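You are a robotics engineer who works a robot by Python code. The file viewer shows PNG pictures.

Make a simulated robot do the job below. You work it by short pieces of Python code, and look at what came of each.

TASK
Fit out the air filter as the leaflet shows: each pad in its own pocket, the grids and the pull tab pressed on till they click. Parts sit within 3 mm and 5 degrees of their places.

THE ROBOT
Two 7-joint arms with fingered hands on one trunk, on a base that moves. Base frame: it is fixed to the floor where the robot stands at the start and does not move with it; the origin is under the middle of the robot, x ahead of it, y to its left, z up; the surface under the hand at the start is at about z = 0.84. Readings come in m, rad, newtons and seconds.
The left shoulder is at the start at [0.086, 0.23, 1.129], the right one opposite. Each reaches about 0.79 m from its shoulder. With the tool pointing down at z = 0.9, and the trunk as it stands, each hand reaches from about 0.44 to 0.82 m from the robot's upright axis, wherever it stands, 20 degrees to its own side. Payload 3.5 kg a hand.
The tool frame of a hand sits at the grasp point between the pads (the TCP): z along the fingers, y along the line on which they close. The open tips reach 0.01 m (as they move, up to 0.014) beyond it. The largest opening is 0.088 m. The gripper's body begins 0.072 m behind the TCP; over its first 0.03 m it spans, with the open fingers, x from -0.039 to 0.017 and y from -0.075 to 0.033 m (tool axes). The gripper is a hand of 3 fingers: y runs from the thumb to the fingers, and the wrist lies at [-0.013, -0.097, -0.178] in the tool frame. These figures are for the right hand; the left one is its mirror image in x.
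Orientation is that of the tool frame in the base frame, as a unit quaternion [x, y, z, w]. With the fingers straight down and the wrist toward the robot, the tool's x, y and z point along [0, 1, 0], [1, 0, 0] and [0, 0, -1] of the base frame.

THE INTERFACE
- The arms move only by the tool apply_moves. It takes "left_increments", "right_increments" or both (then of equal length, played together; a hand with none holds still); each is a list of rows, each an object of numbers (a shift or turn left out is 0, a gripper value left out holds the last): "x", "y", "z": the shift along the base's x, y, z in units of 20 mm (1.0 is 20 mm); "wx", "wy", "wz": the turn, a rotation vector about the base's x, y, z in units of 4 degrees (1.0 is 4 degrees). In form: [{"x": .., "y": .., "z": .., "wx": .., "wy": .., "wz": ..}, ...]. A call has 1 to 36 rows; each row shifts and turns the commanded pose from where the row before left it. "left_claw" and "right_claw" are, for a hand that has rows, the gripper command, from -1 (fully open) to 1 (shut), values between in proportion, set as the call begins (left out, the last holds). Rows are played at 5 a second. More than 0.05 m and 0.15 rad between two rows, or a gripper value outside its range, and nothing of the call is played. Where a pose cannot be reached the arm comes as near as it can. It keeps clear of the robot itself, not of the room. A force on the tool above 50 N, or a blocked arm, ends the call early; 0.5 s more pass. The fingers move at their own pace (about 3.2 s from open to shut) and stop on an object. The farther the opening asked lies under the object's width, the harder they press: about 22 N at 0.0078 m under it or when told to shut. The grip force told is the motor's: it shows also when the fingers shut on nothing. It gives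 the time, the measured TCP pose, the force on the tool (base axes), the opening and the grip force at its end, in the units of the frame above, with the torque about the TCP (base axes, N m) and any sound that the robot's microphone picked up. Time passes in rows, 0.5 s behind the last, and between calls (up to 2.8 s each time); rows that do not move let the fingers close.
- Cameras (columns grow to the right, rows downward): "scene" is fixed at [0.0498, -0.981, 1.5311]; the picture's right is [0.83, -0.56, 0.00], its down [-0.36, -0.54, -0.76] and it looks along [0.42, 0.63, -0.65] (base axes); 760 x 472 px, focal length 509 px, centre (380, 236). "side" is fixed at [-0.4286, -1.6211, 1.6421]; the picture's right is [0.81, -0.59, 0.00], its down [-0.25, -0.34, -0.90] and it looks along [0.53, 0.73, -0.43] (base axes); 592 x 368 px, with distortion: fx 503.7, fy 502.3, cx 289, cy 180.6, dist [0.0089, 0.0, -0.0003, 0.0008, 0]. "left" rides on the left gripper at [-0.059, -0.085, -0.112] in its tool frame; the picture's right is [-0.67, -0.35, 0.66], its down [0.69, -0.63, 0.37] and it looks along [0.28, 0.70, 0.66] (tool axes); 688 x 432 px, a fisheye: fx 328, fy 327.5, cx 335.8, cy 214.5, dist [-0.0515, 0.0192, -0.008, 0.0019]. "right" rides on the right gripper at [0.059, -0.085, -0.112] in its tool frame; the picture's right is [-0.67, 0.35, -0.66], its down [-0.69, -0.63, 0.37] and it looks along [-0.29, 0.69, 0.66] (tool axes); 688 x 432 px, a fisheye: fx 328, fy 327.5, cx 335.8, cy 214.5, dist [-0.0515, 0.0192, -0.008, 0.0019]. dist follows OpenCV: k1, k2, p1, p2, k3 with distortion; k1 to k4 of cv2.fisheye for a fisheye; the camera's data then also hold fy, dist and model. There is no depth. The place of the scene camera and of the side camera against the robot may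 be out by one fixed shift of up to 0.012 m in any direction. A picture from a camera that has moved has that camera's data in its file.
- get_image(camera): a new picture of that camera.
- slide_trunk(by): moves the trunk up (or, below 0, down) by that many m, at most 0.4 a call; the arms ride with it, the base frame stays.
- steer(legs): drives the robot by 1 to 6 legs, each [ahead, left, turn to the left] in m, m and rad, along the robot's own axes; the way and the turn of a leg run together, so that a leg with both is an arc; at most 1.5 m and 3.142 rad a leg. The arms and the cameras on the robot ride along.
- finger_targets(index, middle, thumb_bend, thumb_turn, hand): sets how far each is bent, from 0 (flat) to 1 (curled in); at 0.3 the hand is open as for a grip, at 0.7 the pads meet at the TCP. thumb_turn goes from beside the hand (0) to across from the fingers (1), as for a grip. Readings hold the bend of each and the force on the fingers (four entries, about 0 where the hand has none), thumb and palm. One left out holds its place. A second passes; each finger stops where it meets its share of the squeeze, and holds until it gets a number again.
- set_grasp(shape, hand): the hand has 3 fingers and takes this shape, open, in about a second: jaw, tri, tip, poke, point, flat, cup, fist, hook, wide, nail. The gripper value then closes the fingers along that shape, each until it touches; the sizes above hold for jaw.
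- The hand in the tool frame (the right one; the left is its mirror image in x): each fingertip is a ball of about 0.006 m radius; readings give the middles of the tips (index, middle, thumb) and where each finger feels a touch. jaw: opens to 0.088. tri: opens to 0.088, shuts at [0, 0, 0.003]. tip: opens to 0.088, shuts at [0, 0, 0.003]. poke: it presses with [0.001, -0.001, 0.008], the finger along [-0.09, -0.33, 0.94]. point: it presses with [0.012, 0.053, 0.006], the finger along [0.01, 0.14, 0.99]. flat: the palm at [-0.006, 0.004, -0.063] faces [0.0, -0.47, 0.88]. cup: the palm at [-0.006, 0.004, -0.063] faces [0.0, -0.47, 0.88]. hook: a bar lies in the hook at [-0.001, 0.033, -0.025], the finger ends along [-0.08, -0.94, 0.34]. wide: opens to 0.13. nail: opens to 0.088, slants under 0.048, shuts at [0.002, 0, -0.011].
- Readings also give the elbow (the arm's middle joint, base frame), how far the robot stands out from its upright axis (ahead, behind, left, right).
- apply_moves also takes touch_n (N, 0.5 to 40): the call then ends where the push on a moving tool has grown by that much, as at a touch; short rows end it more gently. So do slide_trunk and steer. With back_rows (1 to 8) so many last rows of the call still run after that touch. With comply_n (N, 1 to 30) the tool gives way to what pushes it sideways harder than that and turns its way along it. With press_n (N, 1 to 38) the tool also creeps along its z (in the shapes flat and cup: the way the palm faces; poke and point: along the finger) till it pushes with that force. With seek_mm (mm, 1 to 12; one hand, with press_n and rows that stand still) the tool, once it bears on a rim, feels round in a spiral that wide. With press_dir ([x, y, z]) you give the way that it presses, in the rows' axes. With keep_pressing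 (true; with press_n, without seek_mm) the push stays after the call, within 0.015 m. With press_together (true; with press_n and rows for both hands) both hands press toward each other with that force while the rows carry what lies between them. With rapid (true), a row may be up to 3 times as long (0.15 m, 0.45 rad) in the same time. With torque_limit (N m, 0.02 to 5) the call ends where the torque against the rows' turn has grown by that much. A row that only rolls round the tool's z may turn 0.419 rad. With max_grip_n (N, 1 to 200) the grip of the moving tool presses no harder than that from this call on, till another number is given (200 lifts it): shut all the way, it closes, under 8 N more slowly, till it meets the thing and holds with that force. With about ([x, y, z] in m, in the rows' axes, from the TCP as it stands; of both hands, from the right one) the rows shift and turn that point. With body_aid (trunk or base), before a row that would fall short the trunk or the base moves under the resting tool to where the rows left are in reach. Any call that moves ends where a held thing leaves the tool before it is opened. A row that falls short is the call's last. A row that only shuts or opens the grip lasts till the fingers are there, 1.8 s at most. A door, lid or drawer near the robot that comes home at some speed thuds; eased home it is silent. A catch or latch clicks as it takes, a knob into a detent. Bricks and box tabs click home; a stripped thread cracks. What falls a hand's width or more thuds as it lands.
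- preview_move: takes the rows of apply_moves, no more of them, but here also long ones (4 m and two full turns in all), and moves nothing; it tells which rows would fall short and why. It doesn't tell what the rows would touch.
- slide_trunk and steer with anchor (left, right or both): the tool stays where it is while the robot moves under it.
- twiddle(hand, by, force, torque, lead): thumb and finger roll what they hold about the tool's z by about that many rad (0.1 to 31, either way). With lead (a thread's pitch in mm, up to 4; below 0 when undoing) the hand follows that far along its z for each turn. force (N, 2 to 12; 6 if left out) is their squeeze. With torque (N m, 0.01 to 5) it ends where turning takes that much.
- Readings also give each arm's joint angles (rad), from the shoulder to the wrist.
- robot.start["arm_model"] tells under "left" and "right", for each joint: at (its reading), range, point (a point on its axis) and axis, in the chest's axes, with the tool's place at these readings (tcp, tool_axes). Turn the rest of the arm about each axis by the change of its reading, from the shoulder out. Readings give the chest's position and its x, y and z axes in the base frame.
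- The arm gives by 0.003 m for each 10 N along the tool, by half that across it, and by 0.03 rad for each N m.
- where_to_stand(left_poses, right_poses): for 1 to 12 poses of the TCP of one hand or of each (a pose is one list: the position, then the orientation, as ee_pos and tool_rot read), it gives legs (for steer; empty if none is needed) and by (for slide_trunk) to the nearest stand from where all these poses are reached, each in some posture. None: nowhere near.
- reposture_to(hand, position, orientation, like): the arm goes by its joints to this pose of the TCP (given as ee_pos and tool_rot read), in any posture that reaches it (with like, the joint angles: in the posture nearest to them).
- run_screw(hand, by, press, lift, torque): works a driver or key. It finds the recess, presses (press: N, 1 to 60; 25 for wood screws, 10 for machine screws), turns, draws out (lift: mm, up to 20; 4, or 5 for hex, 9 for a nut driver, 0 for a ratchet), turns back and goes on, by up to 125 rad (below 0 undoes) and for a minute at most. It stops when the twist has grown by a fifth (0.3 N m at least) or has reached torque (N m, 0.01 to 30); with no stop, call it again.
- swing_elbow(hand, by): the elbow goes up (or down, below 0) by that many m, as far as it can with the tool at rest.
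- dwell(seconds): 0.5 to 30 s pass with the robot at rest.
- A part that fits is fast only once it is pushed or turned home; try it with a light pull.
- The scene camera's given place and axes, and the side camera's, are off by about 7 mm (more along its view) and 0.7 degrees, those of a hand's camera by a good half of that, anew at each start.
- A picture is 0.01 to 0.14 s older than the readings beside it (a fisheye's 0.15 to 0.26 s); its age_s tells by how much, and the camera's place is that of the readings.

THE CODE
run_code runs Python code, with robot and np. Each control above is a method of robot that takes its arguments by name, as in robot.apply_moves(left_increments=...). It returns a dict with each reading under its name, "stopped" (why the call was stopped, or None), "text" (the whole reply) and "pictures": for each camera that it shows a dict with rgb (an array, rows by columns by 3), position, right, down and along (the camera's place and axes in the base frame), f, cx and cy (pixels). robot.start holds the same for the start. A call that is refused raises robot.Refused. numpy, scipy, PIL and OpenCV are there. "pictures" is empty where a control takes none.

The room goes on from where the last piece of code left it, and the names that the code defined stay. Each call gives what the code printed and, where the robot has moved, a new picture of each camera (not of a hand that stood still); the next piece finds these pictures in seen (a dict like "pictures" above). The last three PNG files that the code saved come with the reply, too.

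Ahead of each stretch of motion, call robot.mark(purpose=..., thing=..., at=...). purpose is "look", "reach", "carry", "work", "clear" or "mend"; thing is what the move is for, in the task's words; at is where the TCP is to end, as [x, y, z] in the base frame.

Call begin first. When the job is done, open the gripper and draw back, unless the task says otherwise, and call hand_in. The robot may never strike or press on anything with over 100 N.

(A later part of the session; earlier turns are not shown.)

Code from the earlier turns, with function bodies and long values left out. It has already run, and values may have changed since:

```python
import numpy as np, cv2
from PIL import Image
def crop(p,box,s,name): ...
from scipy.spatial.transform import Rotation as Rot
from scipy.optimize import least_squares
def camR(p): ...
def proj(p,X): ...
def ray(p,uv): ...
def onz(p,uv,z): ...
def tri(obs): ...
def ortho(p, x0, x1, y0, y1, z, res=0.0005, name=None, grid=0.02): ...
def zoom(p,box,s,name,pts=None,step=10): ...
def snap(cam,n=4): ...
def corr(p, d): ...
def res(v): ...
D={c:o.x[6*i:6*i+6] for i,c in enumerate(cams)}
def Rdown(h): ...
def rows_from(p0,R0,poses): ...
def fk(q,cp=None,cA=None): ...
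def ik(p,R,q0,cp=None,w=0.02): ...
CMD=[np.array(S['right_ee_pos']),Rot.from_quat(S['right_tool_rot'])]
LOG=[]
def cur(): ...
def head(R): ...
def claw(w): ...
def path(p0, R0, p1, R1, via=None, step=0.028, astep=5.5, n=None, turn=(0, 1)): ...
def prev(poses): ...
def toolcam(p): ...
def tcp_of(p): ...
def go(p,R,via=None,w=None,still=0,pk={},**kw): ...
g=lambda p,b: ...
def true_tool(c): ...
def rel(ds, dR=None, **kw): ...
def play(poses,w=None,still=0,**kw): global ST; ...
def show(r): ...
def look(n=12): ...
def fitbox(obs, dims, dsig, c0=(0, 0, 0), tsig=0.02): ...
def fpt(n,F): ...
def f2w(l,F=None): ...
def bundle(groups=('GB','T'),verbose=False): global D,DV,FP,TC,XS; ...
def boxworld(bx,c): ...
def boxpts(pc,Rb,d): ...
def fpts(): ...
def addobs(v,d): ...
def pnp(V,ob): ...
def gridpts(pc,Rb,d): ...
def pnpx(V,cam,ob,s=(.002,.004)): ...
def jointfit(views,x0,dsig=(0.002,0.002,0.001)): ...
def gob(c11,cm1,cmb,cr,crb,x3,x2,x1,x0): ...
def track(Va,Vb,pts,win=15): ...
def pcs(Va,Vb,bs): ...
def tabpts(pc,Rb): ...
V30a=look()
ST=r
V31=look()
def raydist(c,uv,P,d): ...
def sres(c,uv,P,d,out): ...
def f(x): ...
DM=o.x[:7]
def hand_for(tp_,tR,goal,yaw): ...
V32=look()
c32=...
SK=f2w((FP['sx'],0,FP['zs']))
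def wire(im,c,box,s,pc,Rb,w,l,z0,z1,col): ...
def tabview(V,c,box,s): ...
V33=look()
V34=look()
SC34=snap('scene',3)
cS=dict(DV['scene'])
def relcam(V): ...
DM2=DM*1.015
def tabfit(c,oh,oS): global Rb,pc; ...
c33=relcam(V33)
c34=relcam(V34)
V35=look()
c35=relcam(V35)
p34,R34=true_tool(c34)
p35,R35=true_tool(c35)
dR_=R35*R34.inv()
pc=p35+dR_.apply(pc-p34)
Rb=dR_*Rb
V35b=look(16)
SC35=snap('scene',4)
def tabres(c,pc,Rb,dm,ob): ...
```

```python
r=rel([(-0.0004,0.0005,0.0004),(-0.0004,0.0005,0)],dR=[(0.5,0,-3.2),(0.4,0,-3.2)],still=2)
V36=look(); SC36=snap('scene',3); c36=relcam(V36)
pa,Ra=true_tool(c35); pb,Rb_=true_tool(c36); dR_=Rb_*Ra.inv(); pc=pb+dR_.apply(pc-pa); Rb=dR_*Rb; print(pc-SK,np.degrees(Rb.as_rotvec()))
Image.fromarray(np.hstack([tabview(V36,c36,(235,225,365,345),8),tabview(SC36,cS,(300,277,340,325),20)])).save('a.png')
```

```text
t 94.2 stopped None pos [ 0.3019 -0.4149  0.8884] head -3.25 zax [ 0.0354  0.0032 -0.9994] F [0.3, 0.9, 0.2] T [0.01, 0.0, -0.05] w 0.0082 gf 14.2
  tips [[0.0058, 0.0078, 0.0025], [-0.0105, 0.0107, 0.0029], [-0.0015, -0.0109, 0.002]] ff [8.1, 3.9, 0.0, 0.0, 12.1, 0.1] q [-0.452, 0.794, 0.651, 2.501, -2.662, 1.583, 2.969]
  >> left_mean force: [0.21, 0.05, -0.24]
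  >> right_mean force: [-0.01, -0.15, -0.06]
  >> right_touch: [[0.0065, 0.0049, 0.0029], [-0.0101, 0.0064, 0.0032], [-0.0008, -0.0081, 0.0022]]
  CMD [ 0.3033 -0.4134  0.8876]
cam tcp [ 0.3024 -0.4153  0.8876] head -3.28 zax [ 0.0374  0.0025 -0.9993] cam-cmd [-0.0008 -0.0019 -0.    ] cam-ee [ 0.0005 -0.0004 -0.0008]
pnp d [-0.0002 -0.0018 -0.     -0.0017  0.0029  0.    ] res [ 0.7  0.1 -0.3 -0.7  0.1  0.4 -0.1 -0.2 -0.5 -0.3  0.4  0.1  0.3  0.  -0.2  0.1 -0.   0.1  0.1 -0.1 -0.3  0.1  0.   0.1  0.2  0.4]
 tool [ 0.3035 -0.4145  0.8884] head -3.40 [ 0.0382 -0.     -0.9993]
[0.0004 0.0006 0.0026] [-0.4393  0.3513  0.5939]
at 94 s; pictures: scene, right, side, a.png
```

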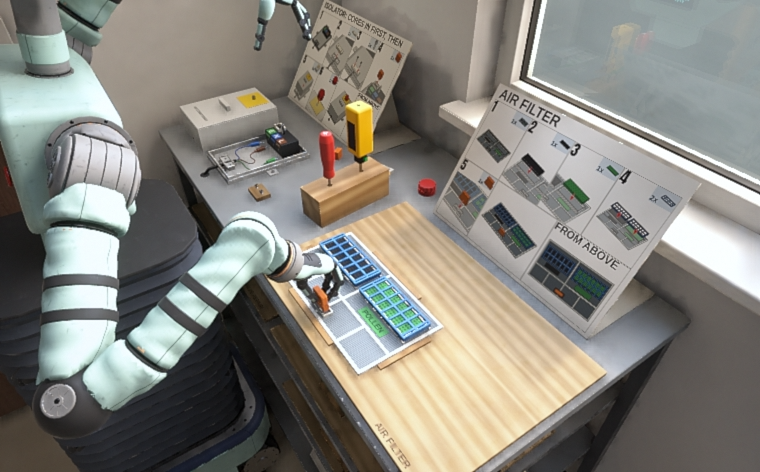

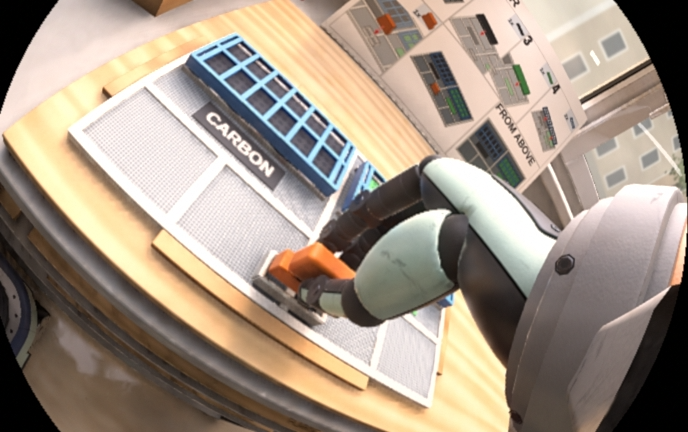

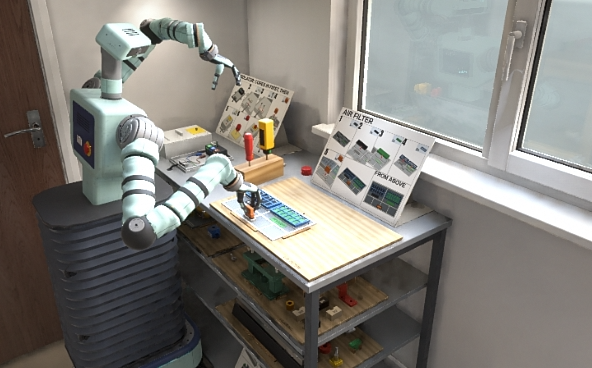

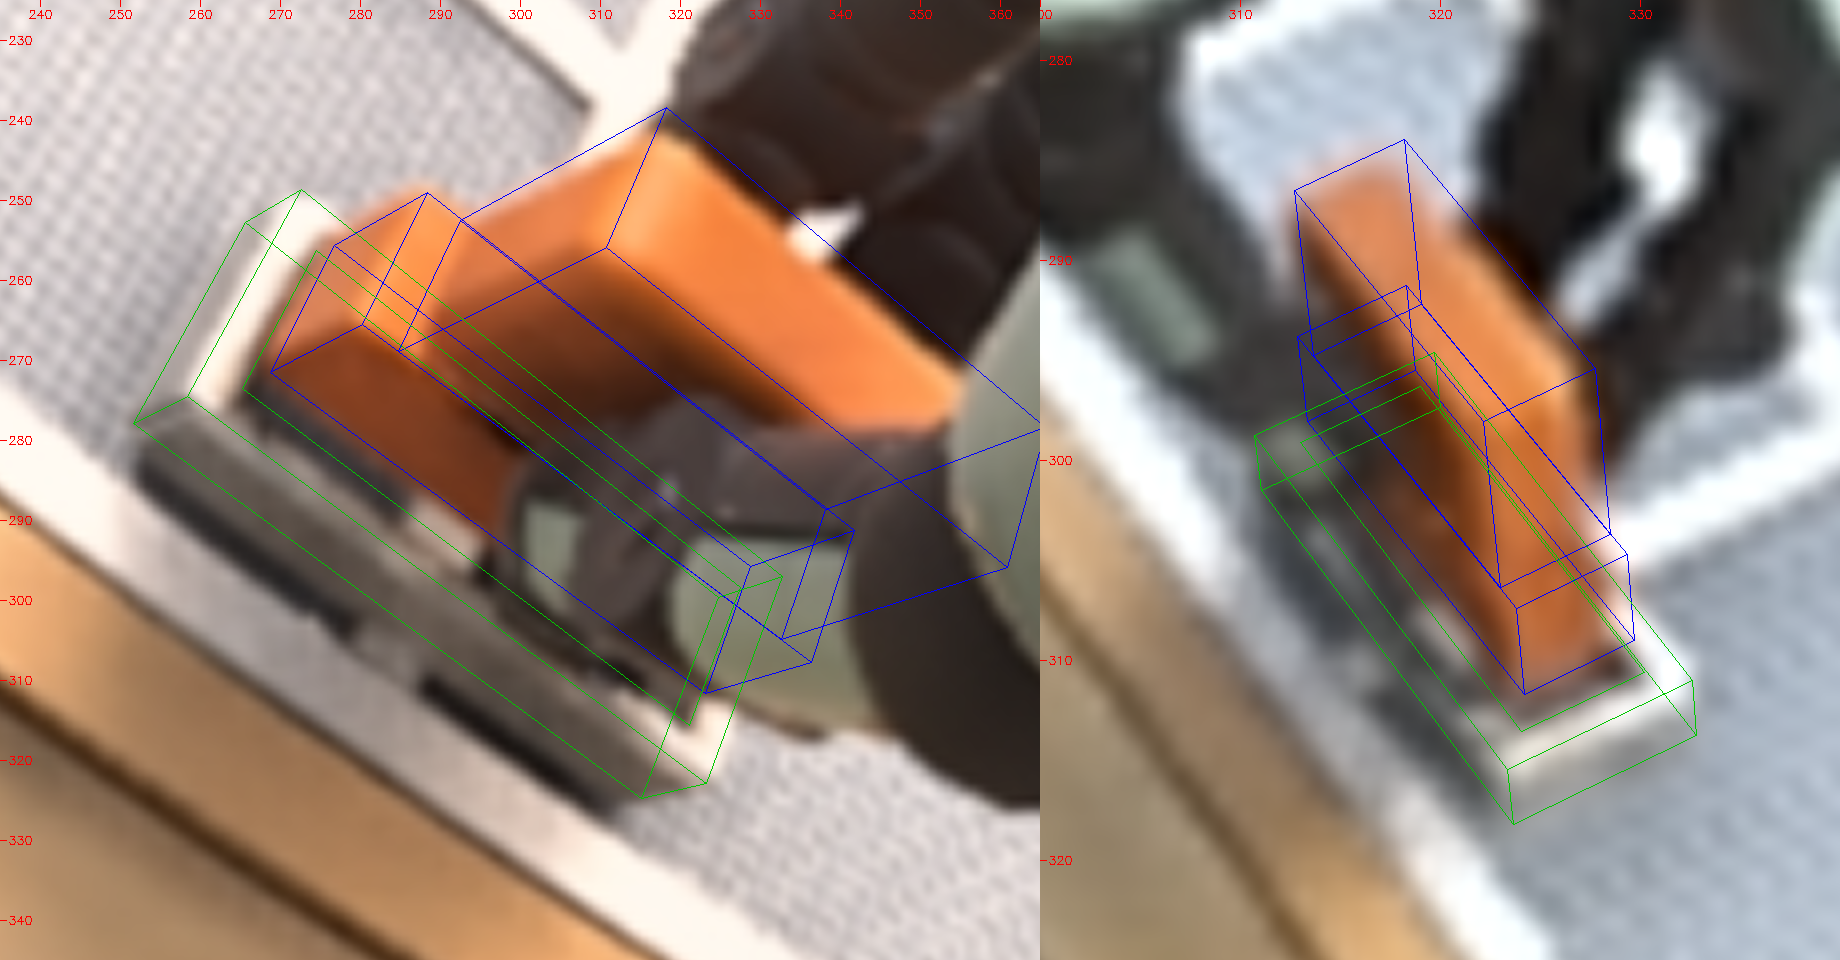

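```python
robot.mark(purpose='carry',thing='pull tab',at=[0.303,-0.4145,0.879])
z0=CMD[0][2]
r=rel([(-0.0005,-0.0002,-0.0004)]+[(0,0,-0.0008)]*3+[(0,0,-0.0012)]*7,dR=[(0,0,-0.1)],touch_n=3)
print('went',z0-CMD[0][2])
V37=look(); SC37=snap('scene',3); c37=relcam(V37)
pa,Ra=true_tool(c36); pb,Rb_=true_tool(c37); dR_=Rb_*Ra.inv(); pc=pb+dR_.apply(pc-pa); Rb=dR_*Rb; print(pc-SK,np.degrees(Rb.as_rotvec()))
Image.fromarray(np.hstack([tabview(V37,c37,(235,225,365,345),8),tabview(SC37,cS,(300,277,340,325),20)])).save('a.png')
```

```text
t 96.2 stopped stopped in row 8 (right hand): the force on the tool changed by as much as was asked; the commanded pose now lies on the row's line, as far along as the tool got pos [ 0.3002 -0.4155  0.884 ] head -3.25 zax [ 0.0354  0.0032 -0.9994] F [-0.4, -1.2, 0.8] T [0.05, 0.01, 0.02] w 0.0081 gf 14.2
  tips [[0.0058, 0.0078, 0.0025], [-0.0105, 0.0107, 0.0029], [0.0008, -0.0108, 0.0021]] ff [9.6, 4.0, 0.1, 0.1, 13.3, 0.0] q [-0.454, 0.785, 0.644, 2.496, -2.667, 1.573, 2.962]
  >> right_touch: [[0.0061, 0.0049, 0.003], [-0.0105, 0.0056, 0.0021], [0.0002, -0.0069, 0.003]]
  CMD [ 0.3028 -0.4136  0.8845]
went 0.0030859271938000754
cam tcp [ 0.3025 -0.4154  0.8861] head -3.24 zax [ 0.0394  0.0029 -0.9992] cam-cmd [-0.0003 -0.0018  0.0016] cam-ee [0.0023 0.0001 0.0021]
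pnp d [-0.0006 -0.0005  0.0015 -0.0025  0.0012  0.    ] res [ 0.8  0.  -0.  -0.5  0.1  0.1 -0.2  0.2 -0.  -0.3 -0.1 -0.1  0.6  0.6 -0.2  0.1 -0.   0.1 -0.1  0.  -0.7 -0.1 -0.3 -0.1  0.1  0.1]
 tool [ 0.3034 -0.4155  0.8849] head -3.36 [ 0.0385  0.0014 -0.9993]
[ 0.0004 -0.0003 -0.0009] [-0.361   0.3312  0.6402]
at 96 s; pictures: scene, right, side, a.png
```

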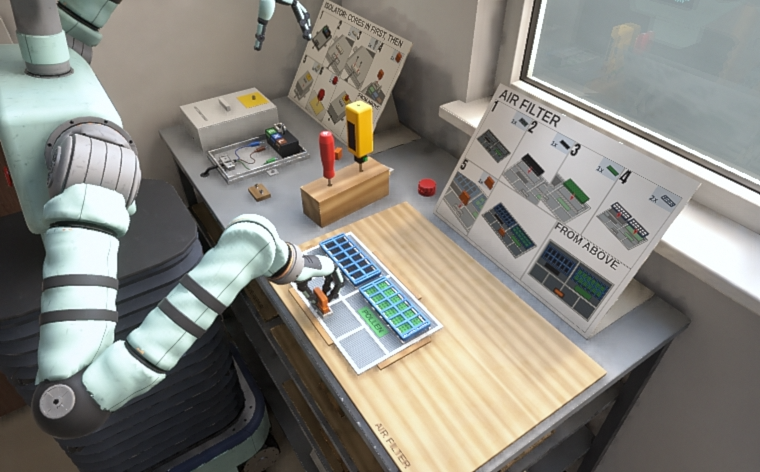

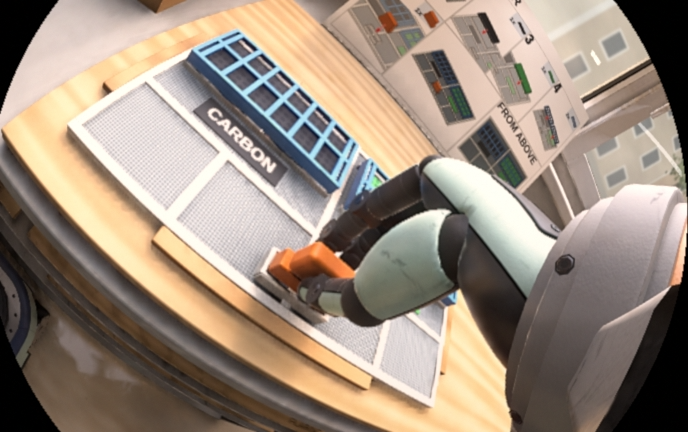

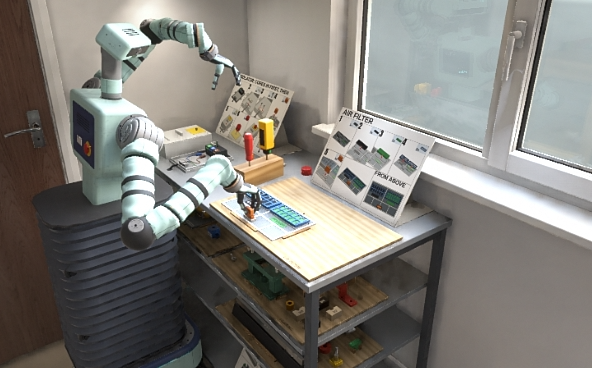

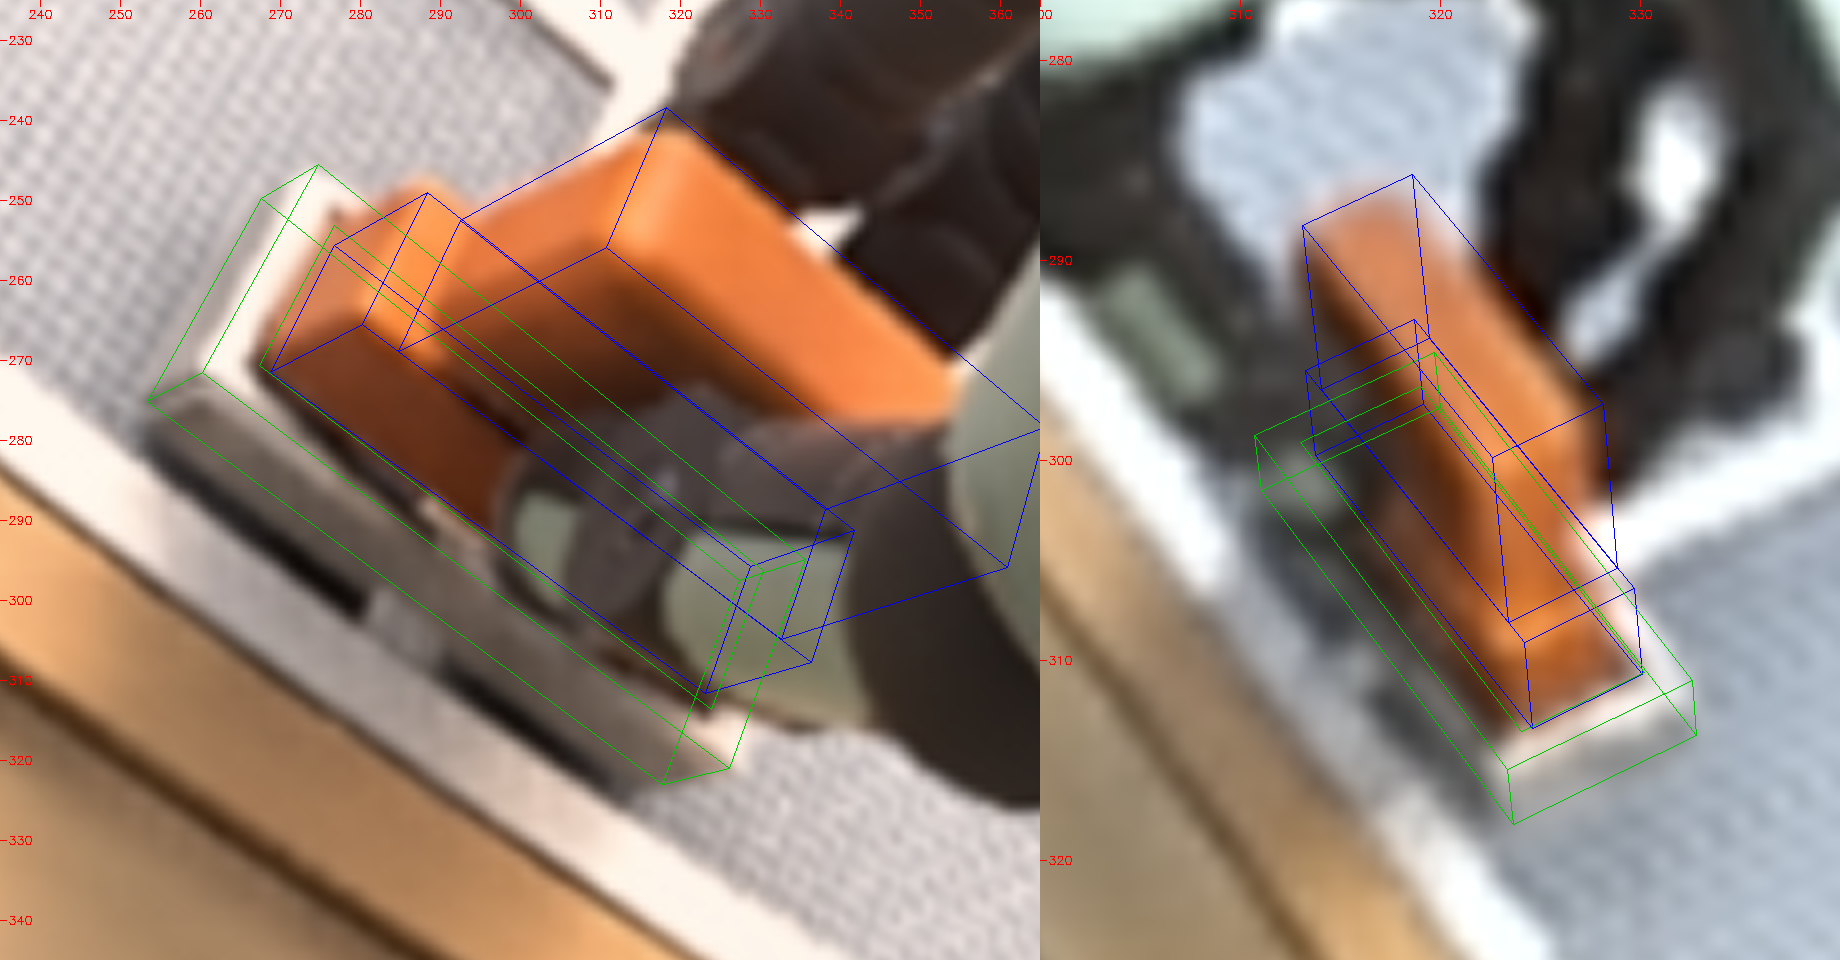

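```python
V37b=look(24); SC37=snap('scene',4); SD37=snap('side',4)
def bright(V,gm=0.6):
    q=dict(V); q['rgb']=(255*(V['rgb']/255.)**gm).astype(np.uint8); return q
tabfit(c37,[((-1,1,0),(267.8,269.7)),((1,1,0),(276.5,254)),((1,1,1),(287.6,247)),((-1,1,1),(280.3,263.5)),(('bot',-1),(284,282.5)),(('bot',-1),(296,291.8)),(('v',1,1),(298,250)),(('v',1,1),(313,242.5))]+[(('top',1),u) for u in [(323.75,244.2),(335,253.8),(345,262),(353,269.5)]],
 [((-1,-1,1),(323.2,308.6)),((1,-1,1),(328.7,306)),(('top',1),(321,290)),(('top',1),(325,294.5)),(('v',1,-1),(327.3,300)),(('v',1,-1),(327.4,304))])
Image.fromarray(np.hstack([zoom(bright(V37b),(245,235,345,330),10,None),zoom(bright(SC37,0.75),(305,282,338,320),25,None)])).save('g.png')
```

```text
cam tcp [ 0.3025 -0.4154  0.8861] head -3.24 zax [ 0.0394  0.0029 -0.9992] cam-cmd [-0.0003 -0.0018  0.0016] cam-ee [0.0023 0.0001 0.0021]
tab - socket [-0.0003  0.0008  0.0005] rot [ 0.3679 -1.0358 -0.218 ]
[-0.2  0.1  0.  -0.8  1.7  0.5 -1.5  1.1 -0.3 -0.3 -0.3 -0.5 -0.7 -0.3  0.5 -0.2  0.1  0.2  0.5 -0.2 -0.7  0.1  0.4 -0.4  0.1 -0.2 -0. ]
at 96 s; pictures: g.png
```

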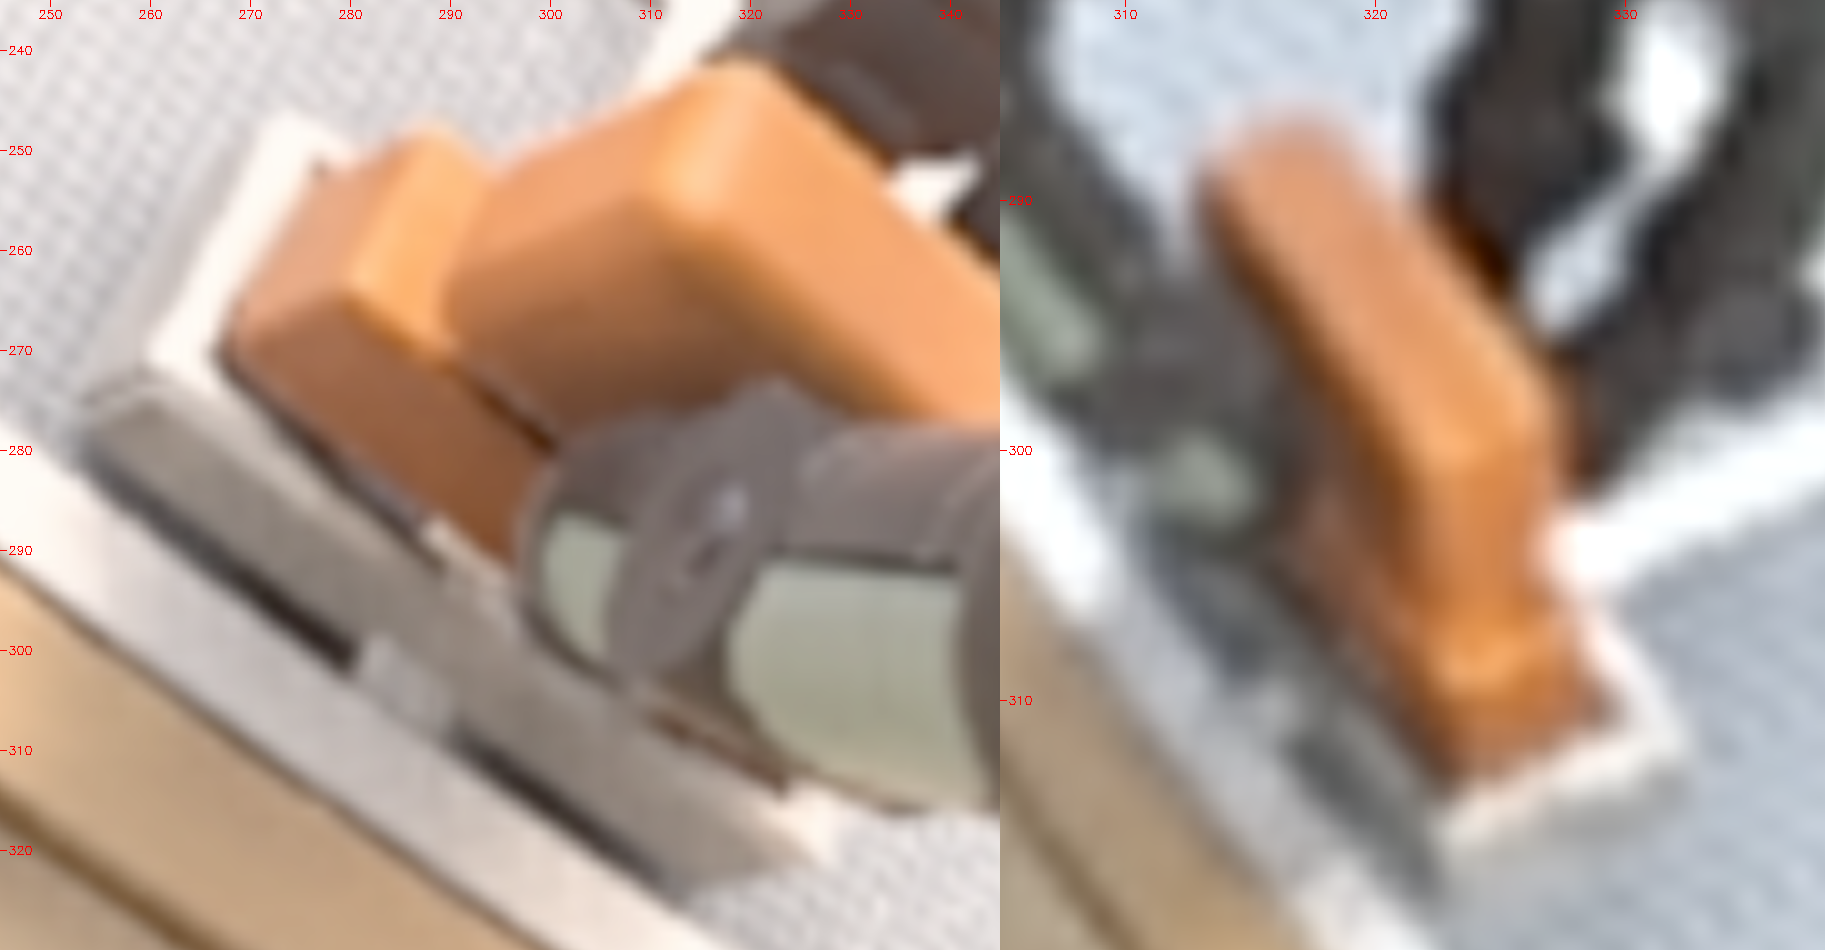

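```python
robot.mark(purpose='work',thing='pull tab',at=[0.303,-0.4152,0.878])
z0=CMD[0][2]
r=rel([(0,-0.0008,-0.0003)]+[(0,0,-0.0008)]*2+[(0,0,-0.0012)]*9,touch_n=6)
print('went',z0-CMD[0][2])
V38=look(); SC38=snap('scene',3); c38=relcam(V38)
pa,Ra=true_tool(c37); pb,Rb_=true_tool(c38); dR_=Rb_*Ra.inv(); pc=pb+dR_.apply(pc-pa); Rb=dR_*Rb; print(pc-SK,np.degrees(Rb.as_rotvec()))
Image.fromarray(np.hstack([tabview(bright(V38),c38,(235,225,365,345),8),tabview(SC38,cS,(300,277,340,325),20)])).save('a.png')
```

```text
t 98.4 stopped stopped in row 8 (right hand): the force on the tool changed by as much as was asked; the commanded pose now lies on the row's line, as far along as the tool got pos [ 0.2999 -0.4166  0.88  ] head -3.25 zax [ 0.0354  0.0032 -0.9994] F [1.6, -1.6, -0.1] T [0.01, -0.01, 0.06] w 0.0087 gf 14.4
  tips [[0.0043, 0.0077, 0.0026], [-0.0087, 0.0098, 0.0031], [0.0001, -0.0098, 0.0026]] ff [9.5, 4.5, 0.0, 0.0, 13.0, 0.1] q [-0.456, 0.773, 0.635, 2.489, -2.67, 1.562, 2.953]
  >> right_touch: [[0.0043, 0.0049, 0.0036], [-0.0097, 0.0055, 0.0016], [-0.0006, -0.0067, 0.0017]]
  CMD [ 0.3028 -0.4144  0.8805]
went 0.0040000000000000036
cam tcp [ 0.3029 -0.4157  0.8807] head -3.24 zax [ 0.0377  0.0035 -0.9993] cam-cmd [ 0.0001 -0.0014  0.0002] cam-ee [0.003  0.0009 0.0007]
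pnp d [-0.0002 -0.0001  0.0004 -0.0009  0.0014 -0.0005] res [ 1.1  0.5  0.3 -0.2 -0.3 -0.1 -0.4 -0.2  0.2 -0.3  0.2  0.   0.1  0.2  0.1  0.1 -0.  -0.1 -0.  -0.1 -0.6 -0.2 -0.2  0.2 -0.3  0.3]
 tool [ 0.3031 -0.4159  0.8804] head -3.29 [ 0.0379  0.0019 -0.9993]
[-0.0006  0.0004 -0.004 ] [ 0.3966 -0.9982 -0.149 ]
at 98 s; pictures: scene, right, side, a.png
```

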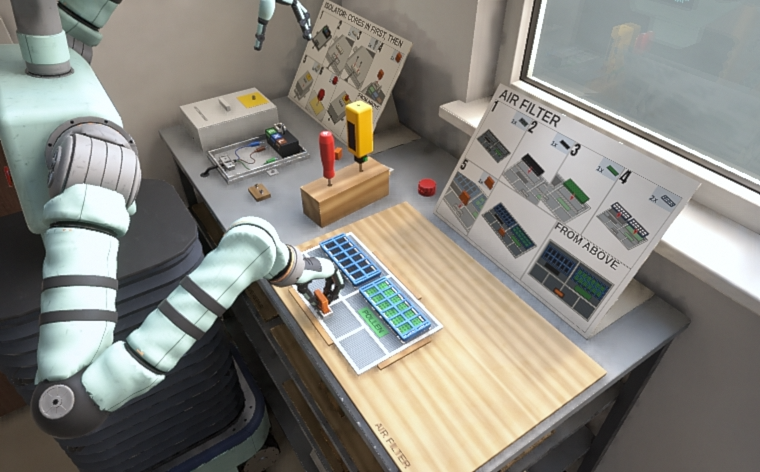

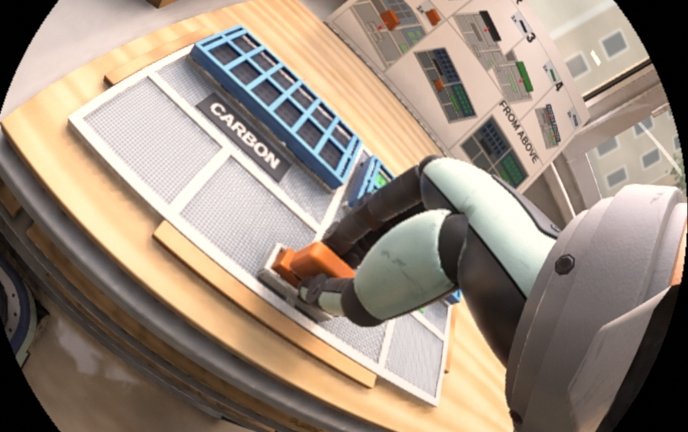

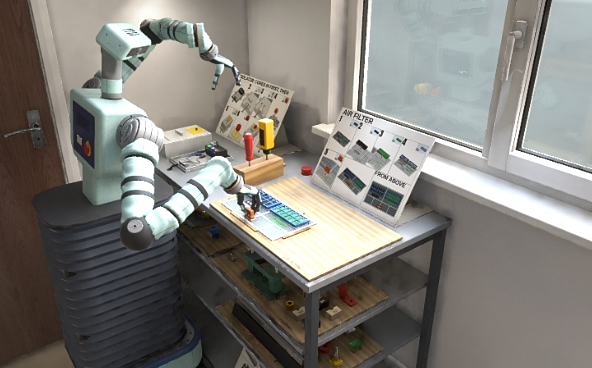

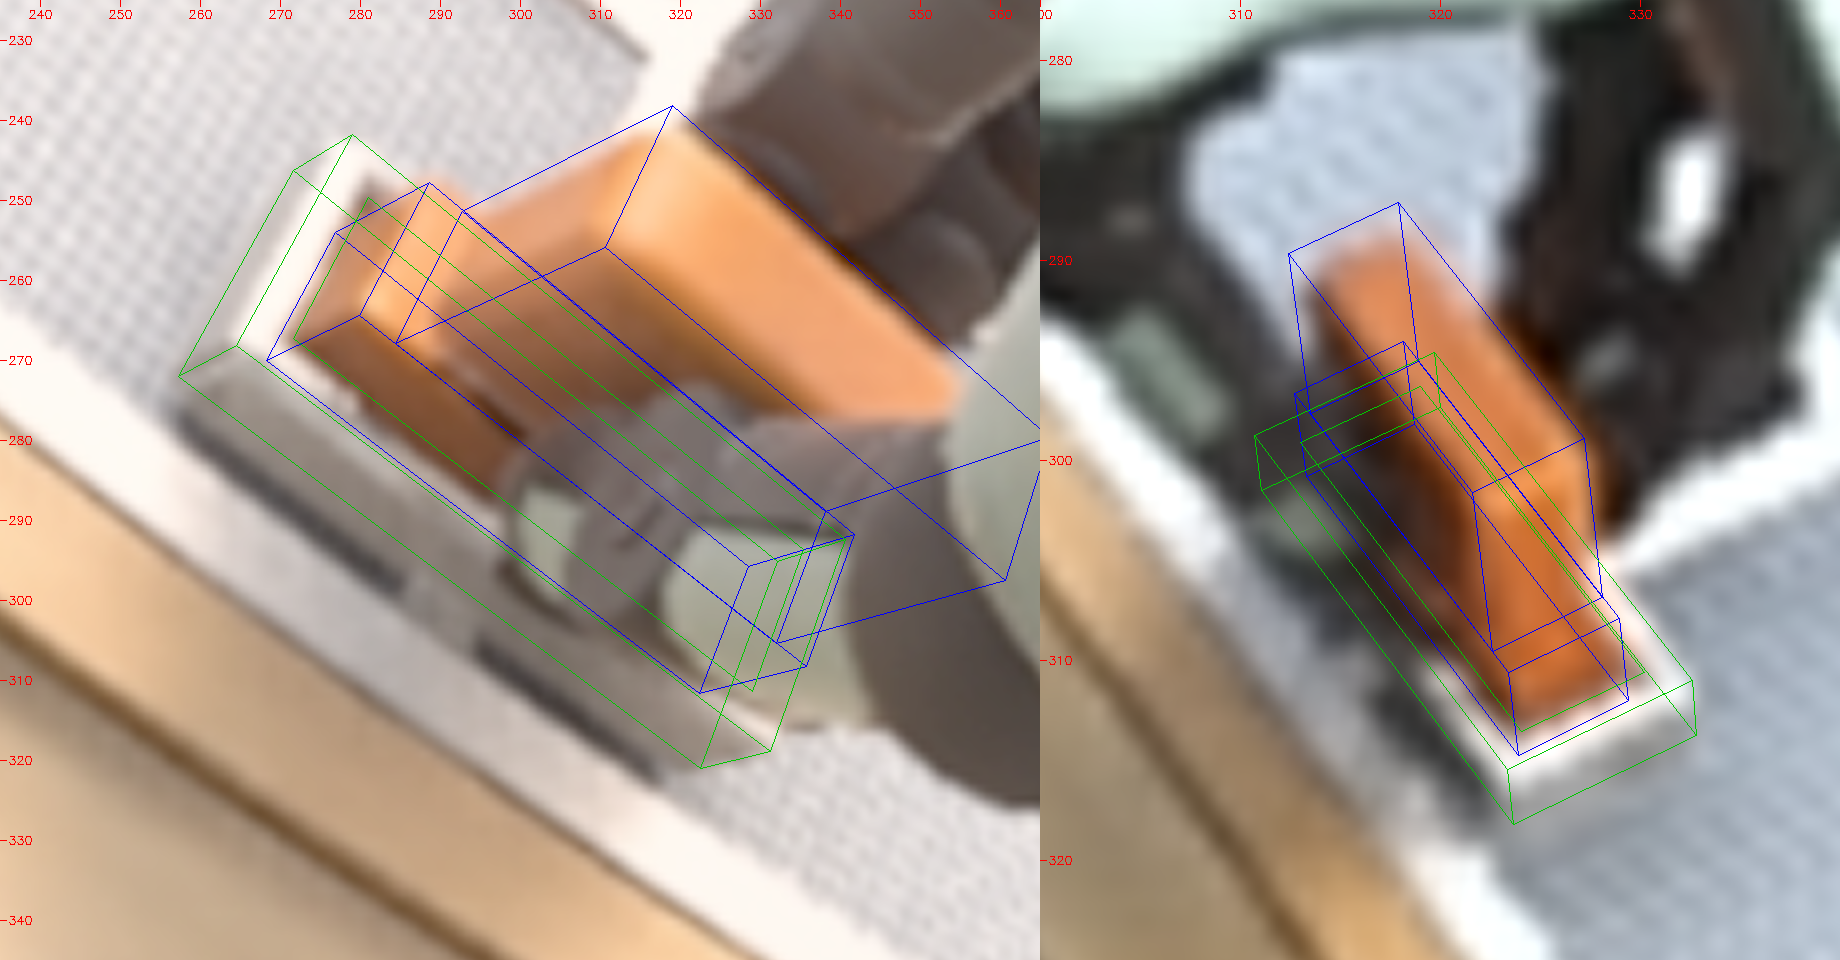

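```python
z0=CMD[0][2]
r=rel([(0.0004,-0.0004,-0.001)]+[(0,0,-0.0012)]*6,touch_n=16)
print('went',z0-CMD[0][2])
V39=look(); SC39=snap('scene',3); c39=relcam(V39)
pa,Ra=true_tool(c38); pb,Rb_=true_tool(c39); dR_=Rb_*Ra.inv(); pc=pb+dR_.apply(pc-pa); Rb=dR_*Rb; print(pc-SK,np.degrees(Rb.as_rotvec()))
Image.fromarray(np.hstack([tabview(bright(V39),c39,(235,225,365,345),8),tabview(SC39,cS,(300,277,340,325),20)])).save('a.png')
```

```text
t 100.0 stopped None pos [ 0.3011 -0.4172  0.8749] head -3.25 zax [ 0.0354  0.0032 -0.9994] F [0.4, 0.9, 8.6] T [0.02, 0.0, 0.05] w 0.0086 gf 13.7
  tips [[0.0043, 0.0077, 0.0026], [-0.0089, 0.0099, 0.0026], [0.0001, -0.0098, 0.0026]] ff [10.2, 5.4, 0.0, 0.1, 14.2, 0.1] q [-0.456, 0.761, 0.623, 2.478, -2.677, 1.546, 2.943]
  >> right_touch: [[0.0039, 0.005, 0.003], [-0.009, 0.0064, 0.0022], [0.0003, -0.0076, 0.0017]]
  >> heard: snap
  CMD [ 0.3032 -0.4148  0.8723]
went 0.008199999999999874
cam tcp [ 0.3023 -0.4169  0.8766] head -3.07 zax [ 0.0397 -0.0002 -0.9992] cam-cmd [-0.0009 -0.0021  0.0043] cam-ee [0.0012 0.0003 0.0017]
pnp d [-0.0008 -0.0021  0.0004 -0.0034  0.0008  0.0013] res [ 0.8 -0.3  0.4 -0.1 -0.8 -0.1 -0.3 -0.1  0.1 -0.1  0.4  0.4  0.1 -0.2 -0.1  0.2  0.2  0.3  0.2  0.1 -0.4  0.  -0.3  0.2 -0.3 -0.2]
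 tool [ 0.3033 -0.4155  0.8766] head -3.27 [ 0.0384 -0.0009 -0.9993]
[-0.0004  0.0007 -0.0078] [ 0.2367 -1.0272 -0.1294]
at 100 s; pictures: scene, right, side, a.png
```

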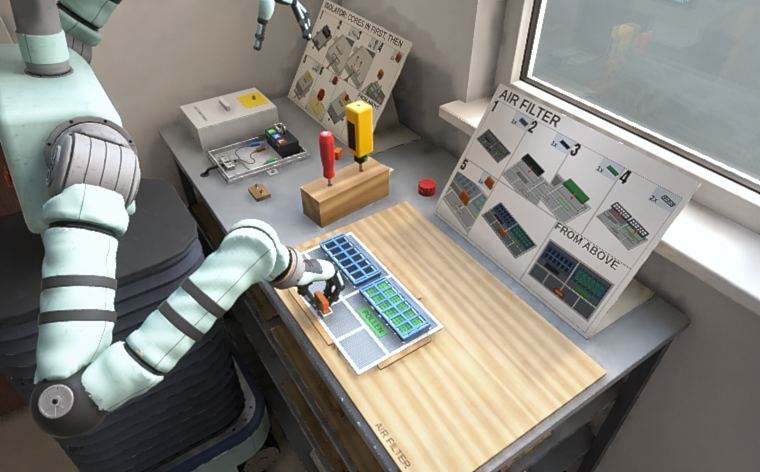

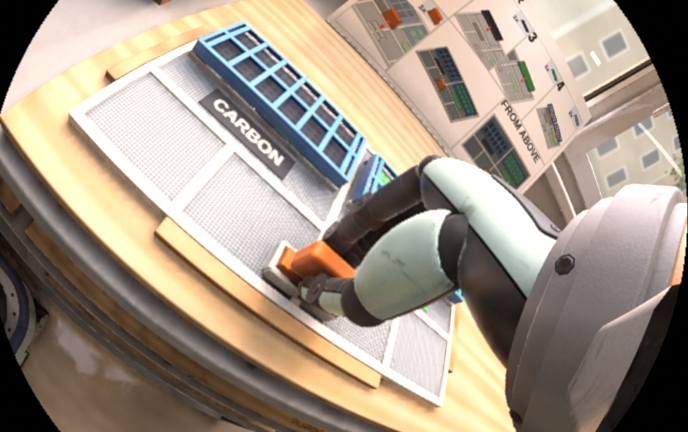

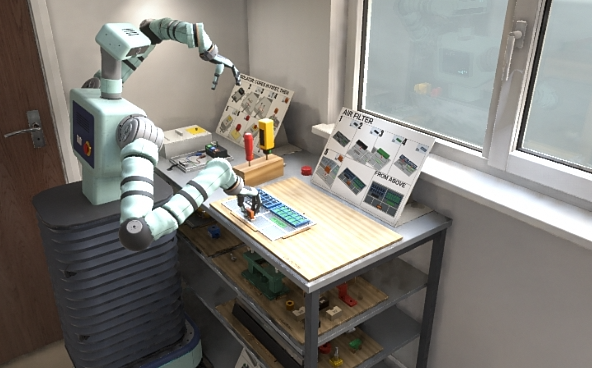

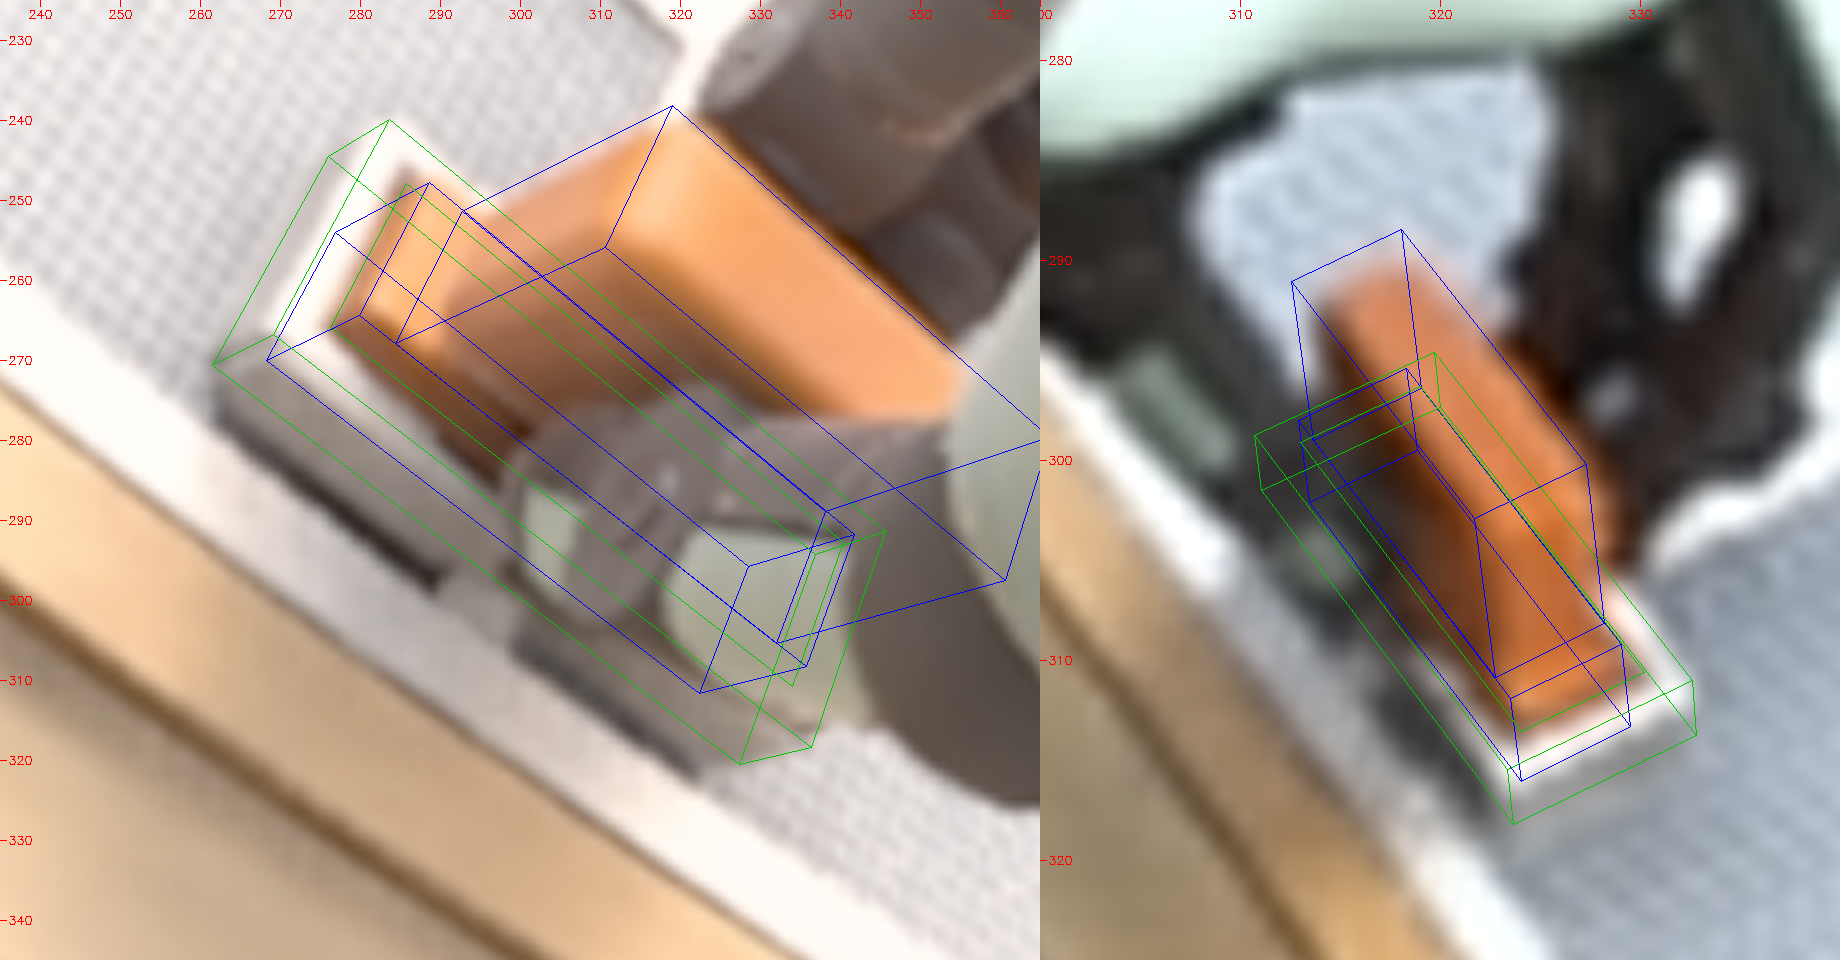

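```python
r=rel([(0,0,0.0025),(0,0,0.0025),(0,0,0.0015),(0,0,0.001)],still=2)
V40=look(); SC40=snap('scene',3); c40=relcam(V40)
pcs(SC39,SC40,dict(frame_near=(332,336,372,376),board=(380,400,444,464),tab=(310,288,334,316)))
Image.fromarray(np.hstack([zoom(bright(V39),(245,225,365,345),7,None),zoom(bright(V40),(245,225,365,345),7,None)])).save('h.png')
```

```text
t 101.3 stopped None pos [ 0.3014 -0.4168  0.8797] head -3.33 zax [ 0.0355  0.0032 -0.9994] F [-0.2, 0.6, -1.0] T [-0.04, 0.02, -0.02] w 0.0081 gf 13.9
  tips [[0.0043, 0.0077, 0.0026], [-0.0094, 0.0094, 0.003], [-0.0014, -0.0109, 0.0023]] ff [7.9, 3.9, 0.0, 0.1, 12.3, 0.0] q [-0.45, 0.773, 0.63, 2.485, -2.677, 1.564, 2.951]
  >> left_mean force: [0.13, -0.28, -0.12]
  >> right_mean force: [0.08, 0.65, -1.25]
  >> right_touch: [[0.0038, 0.0049, 0.0036], [-0.0097, 0.0065, 0.0037], [-0.0004, -0.0076, 0.0022]]
  CMD [ 0.3032 -0.4148  0.8798]
cam tcp [ 0.3038 -0.4158  0.88  ] head -3.21 zax [ 0.0366  0.0032 -0.9993] cam-cmd [ 0.0006 -0.001   0.0002] cam-ee [0.0024 0.001  0.0003]
pnp d [-0.0028  0.0007  0.0007  0.0005  0.007  -0.0003] res [ 0.8  0.4 -0.3 -0.2  0.3 -0.  -0.3 -0.2  0.1 -0.1 -0.   0.   0.1  0.6  0.3 -0.3  0.  -0.2  0.3 -0.4 -0.2  0.9  0.1  0.1 -0.7 -0.2]
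 tool [ 0.3035 -0.4153  0.8781] head -3.32 [ 0.0413 -0.0015 -0.9991]
frame_near [-0.19 -0.52]
board [ 0.   -0.03]
tab [ 0.12 -1.42]
at 101 s; pictures: scene, right, side, h.png
```

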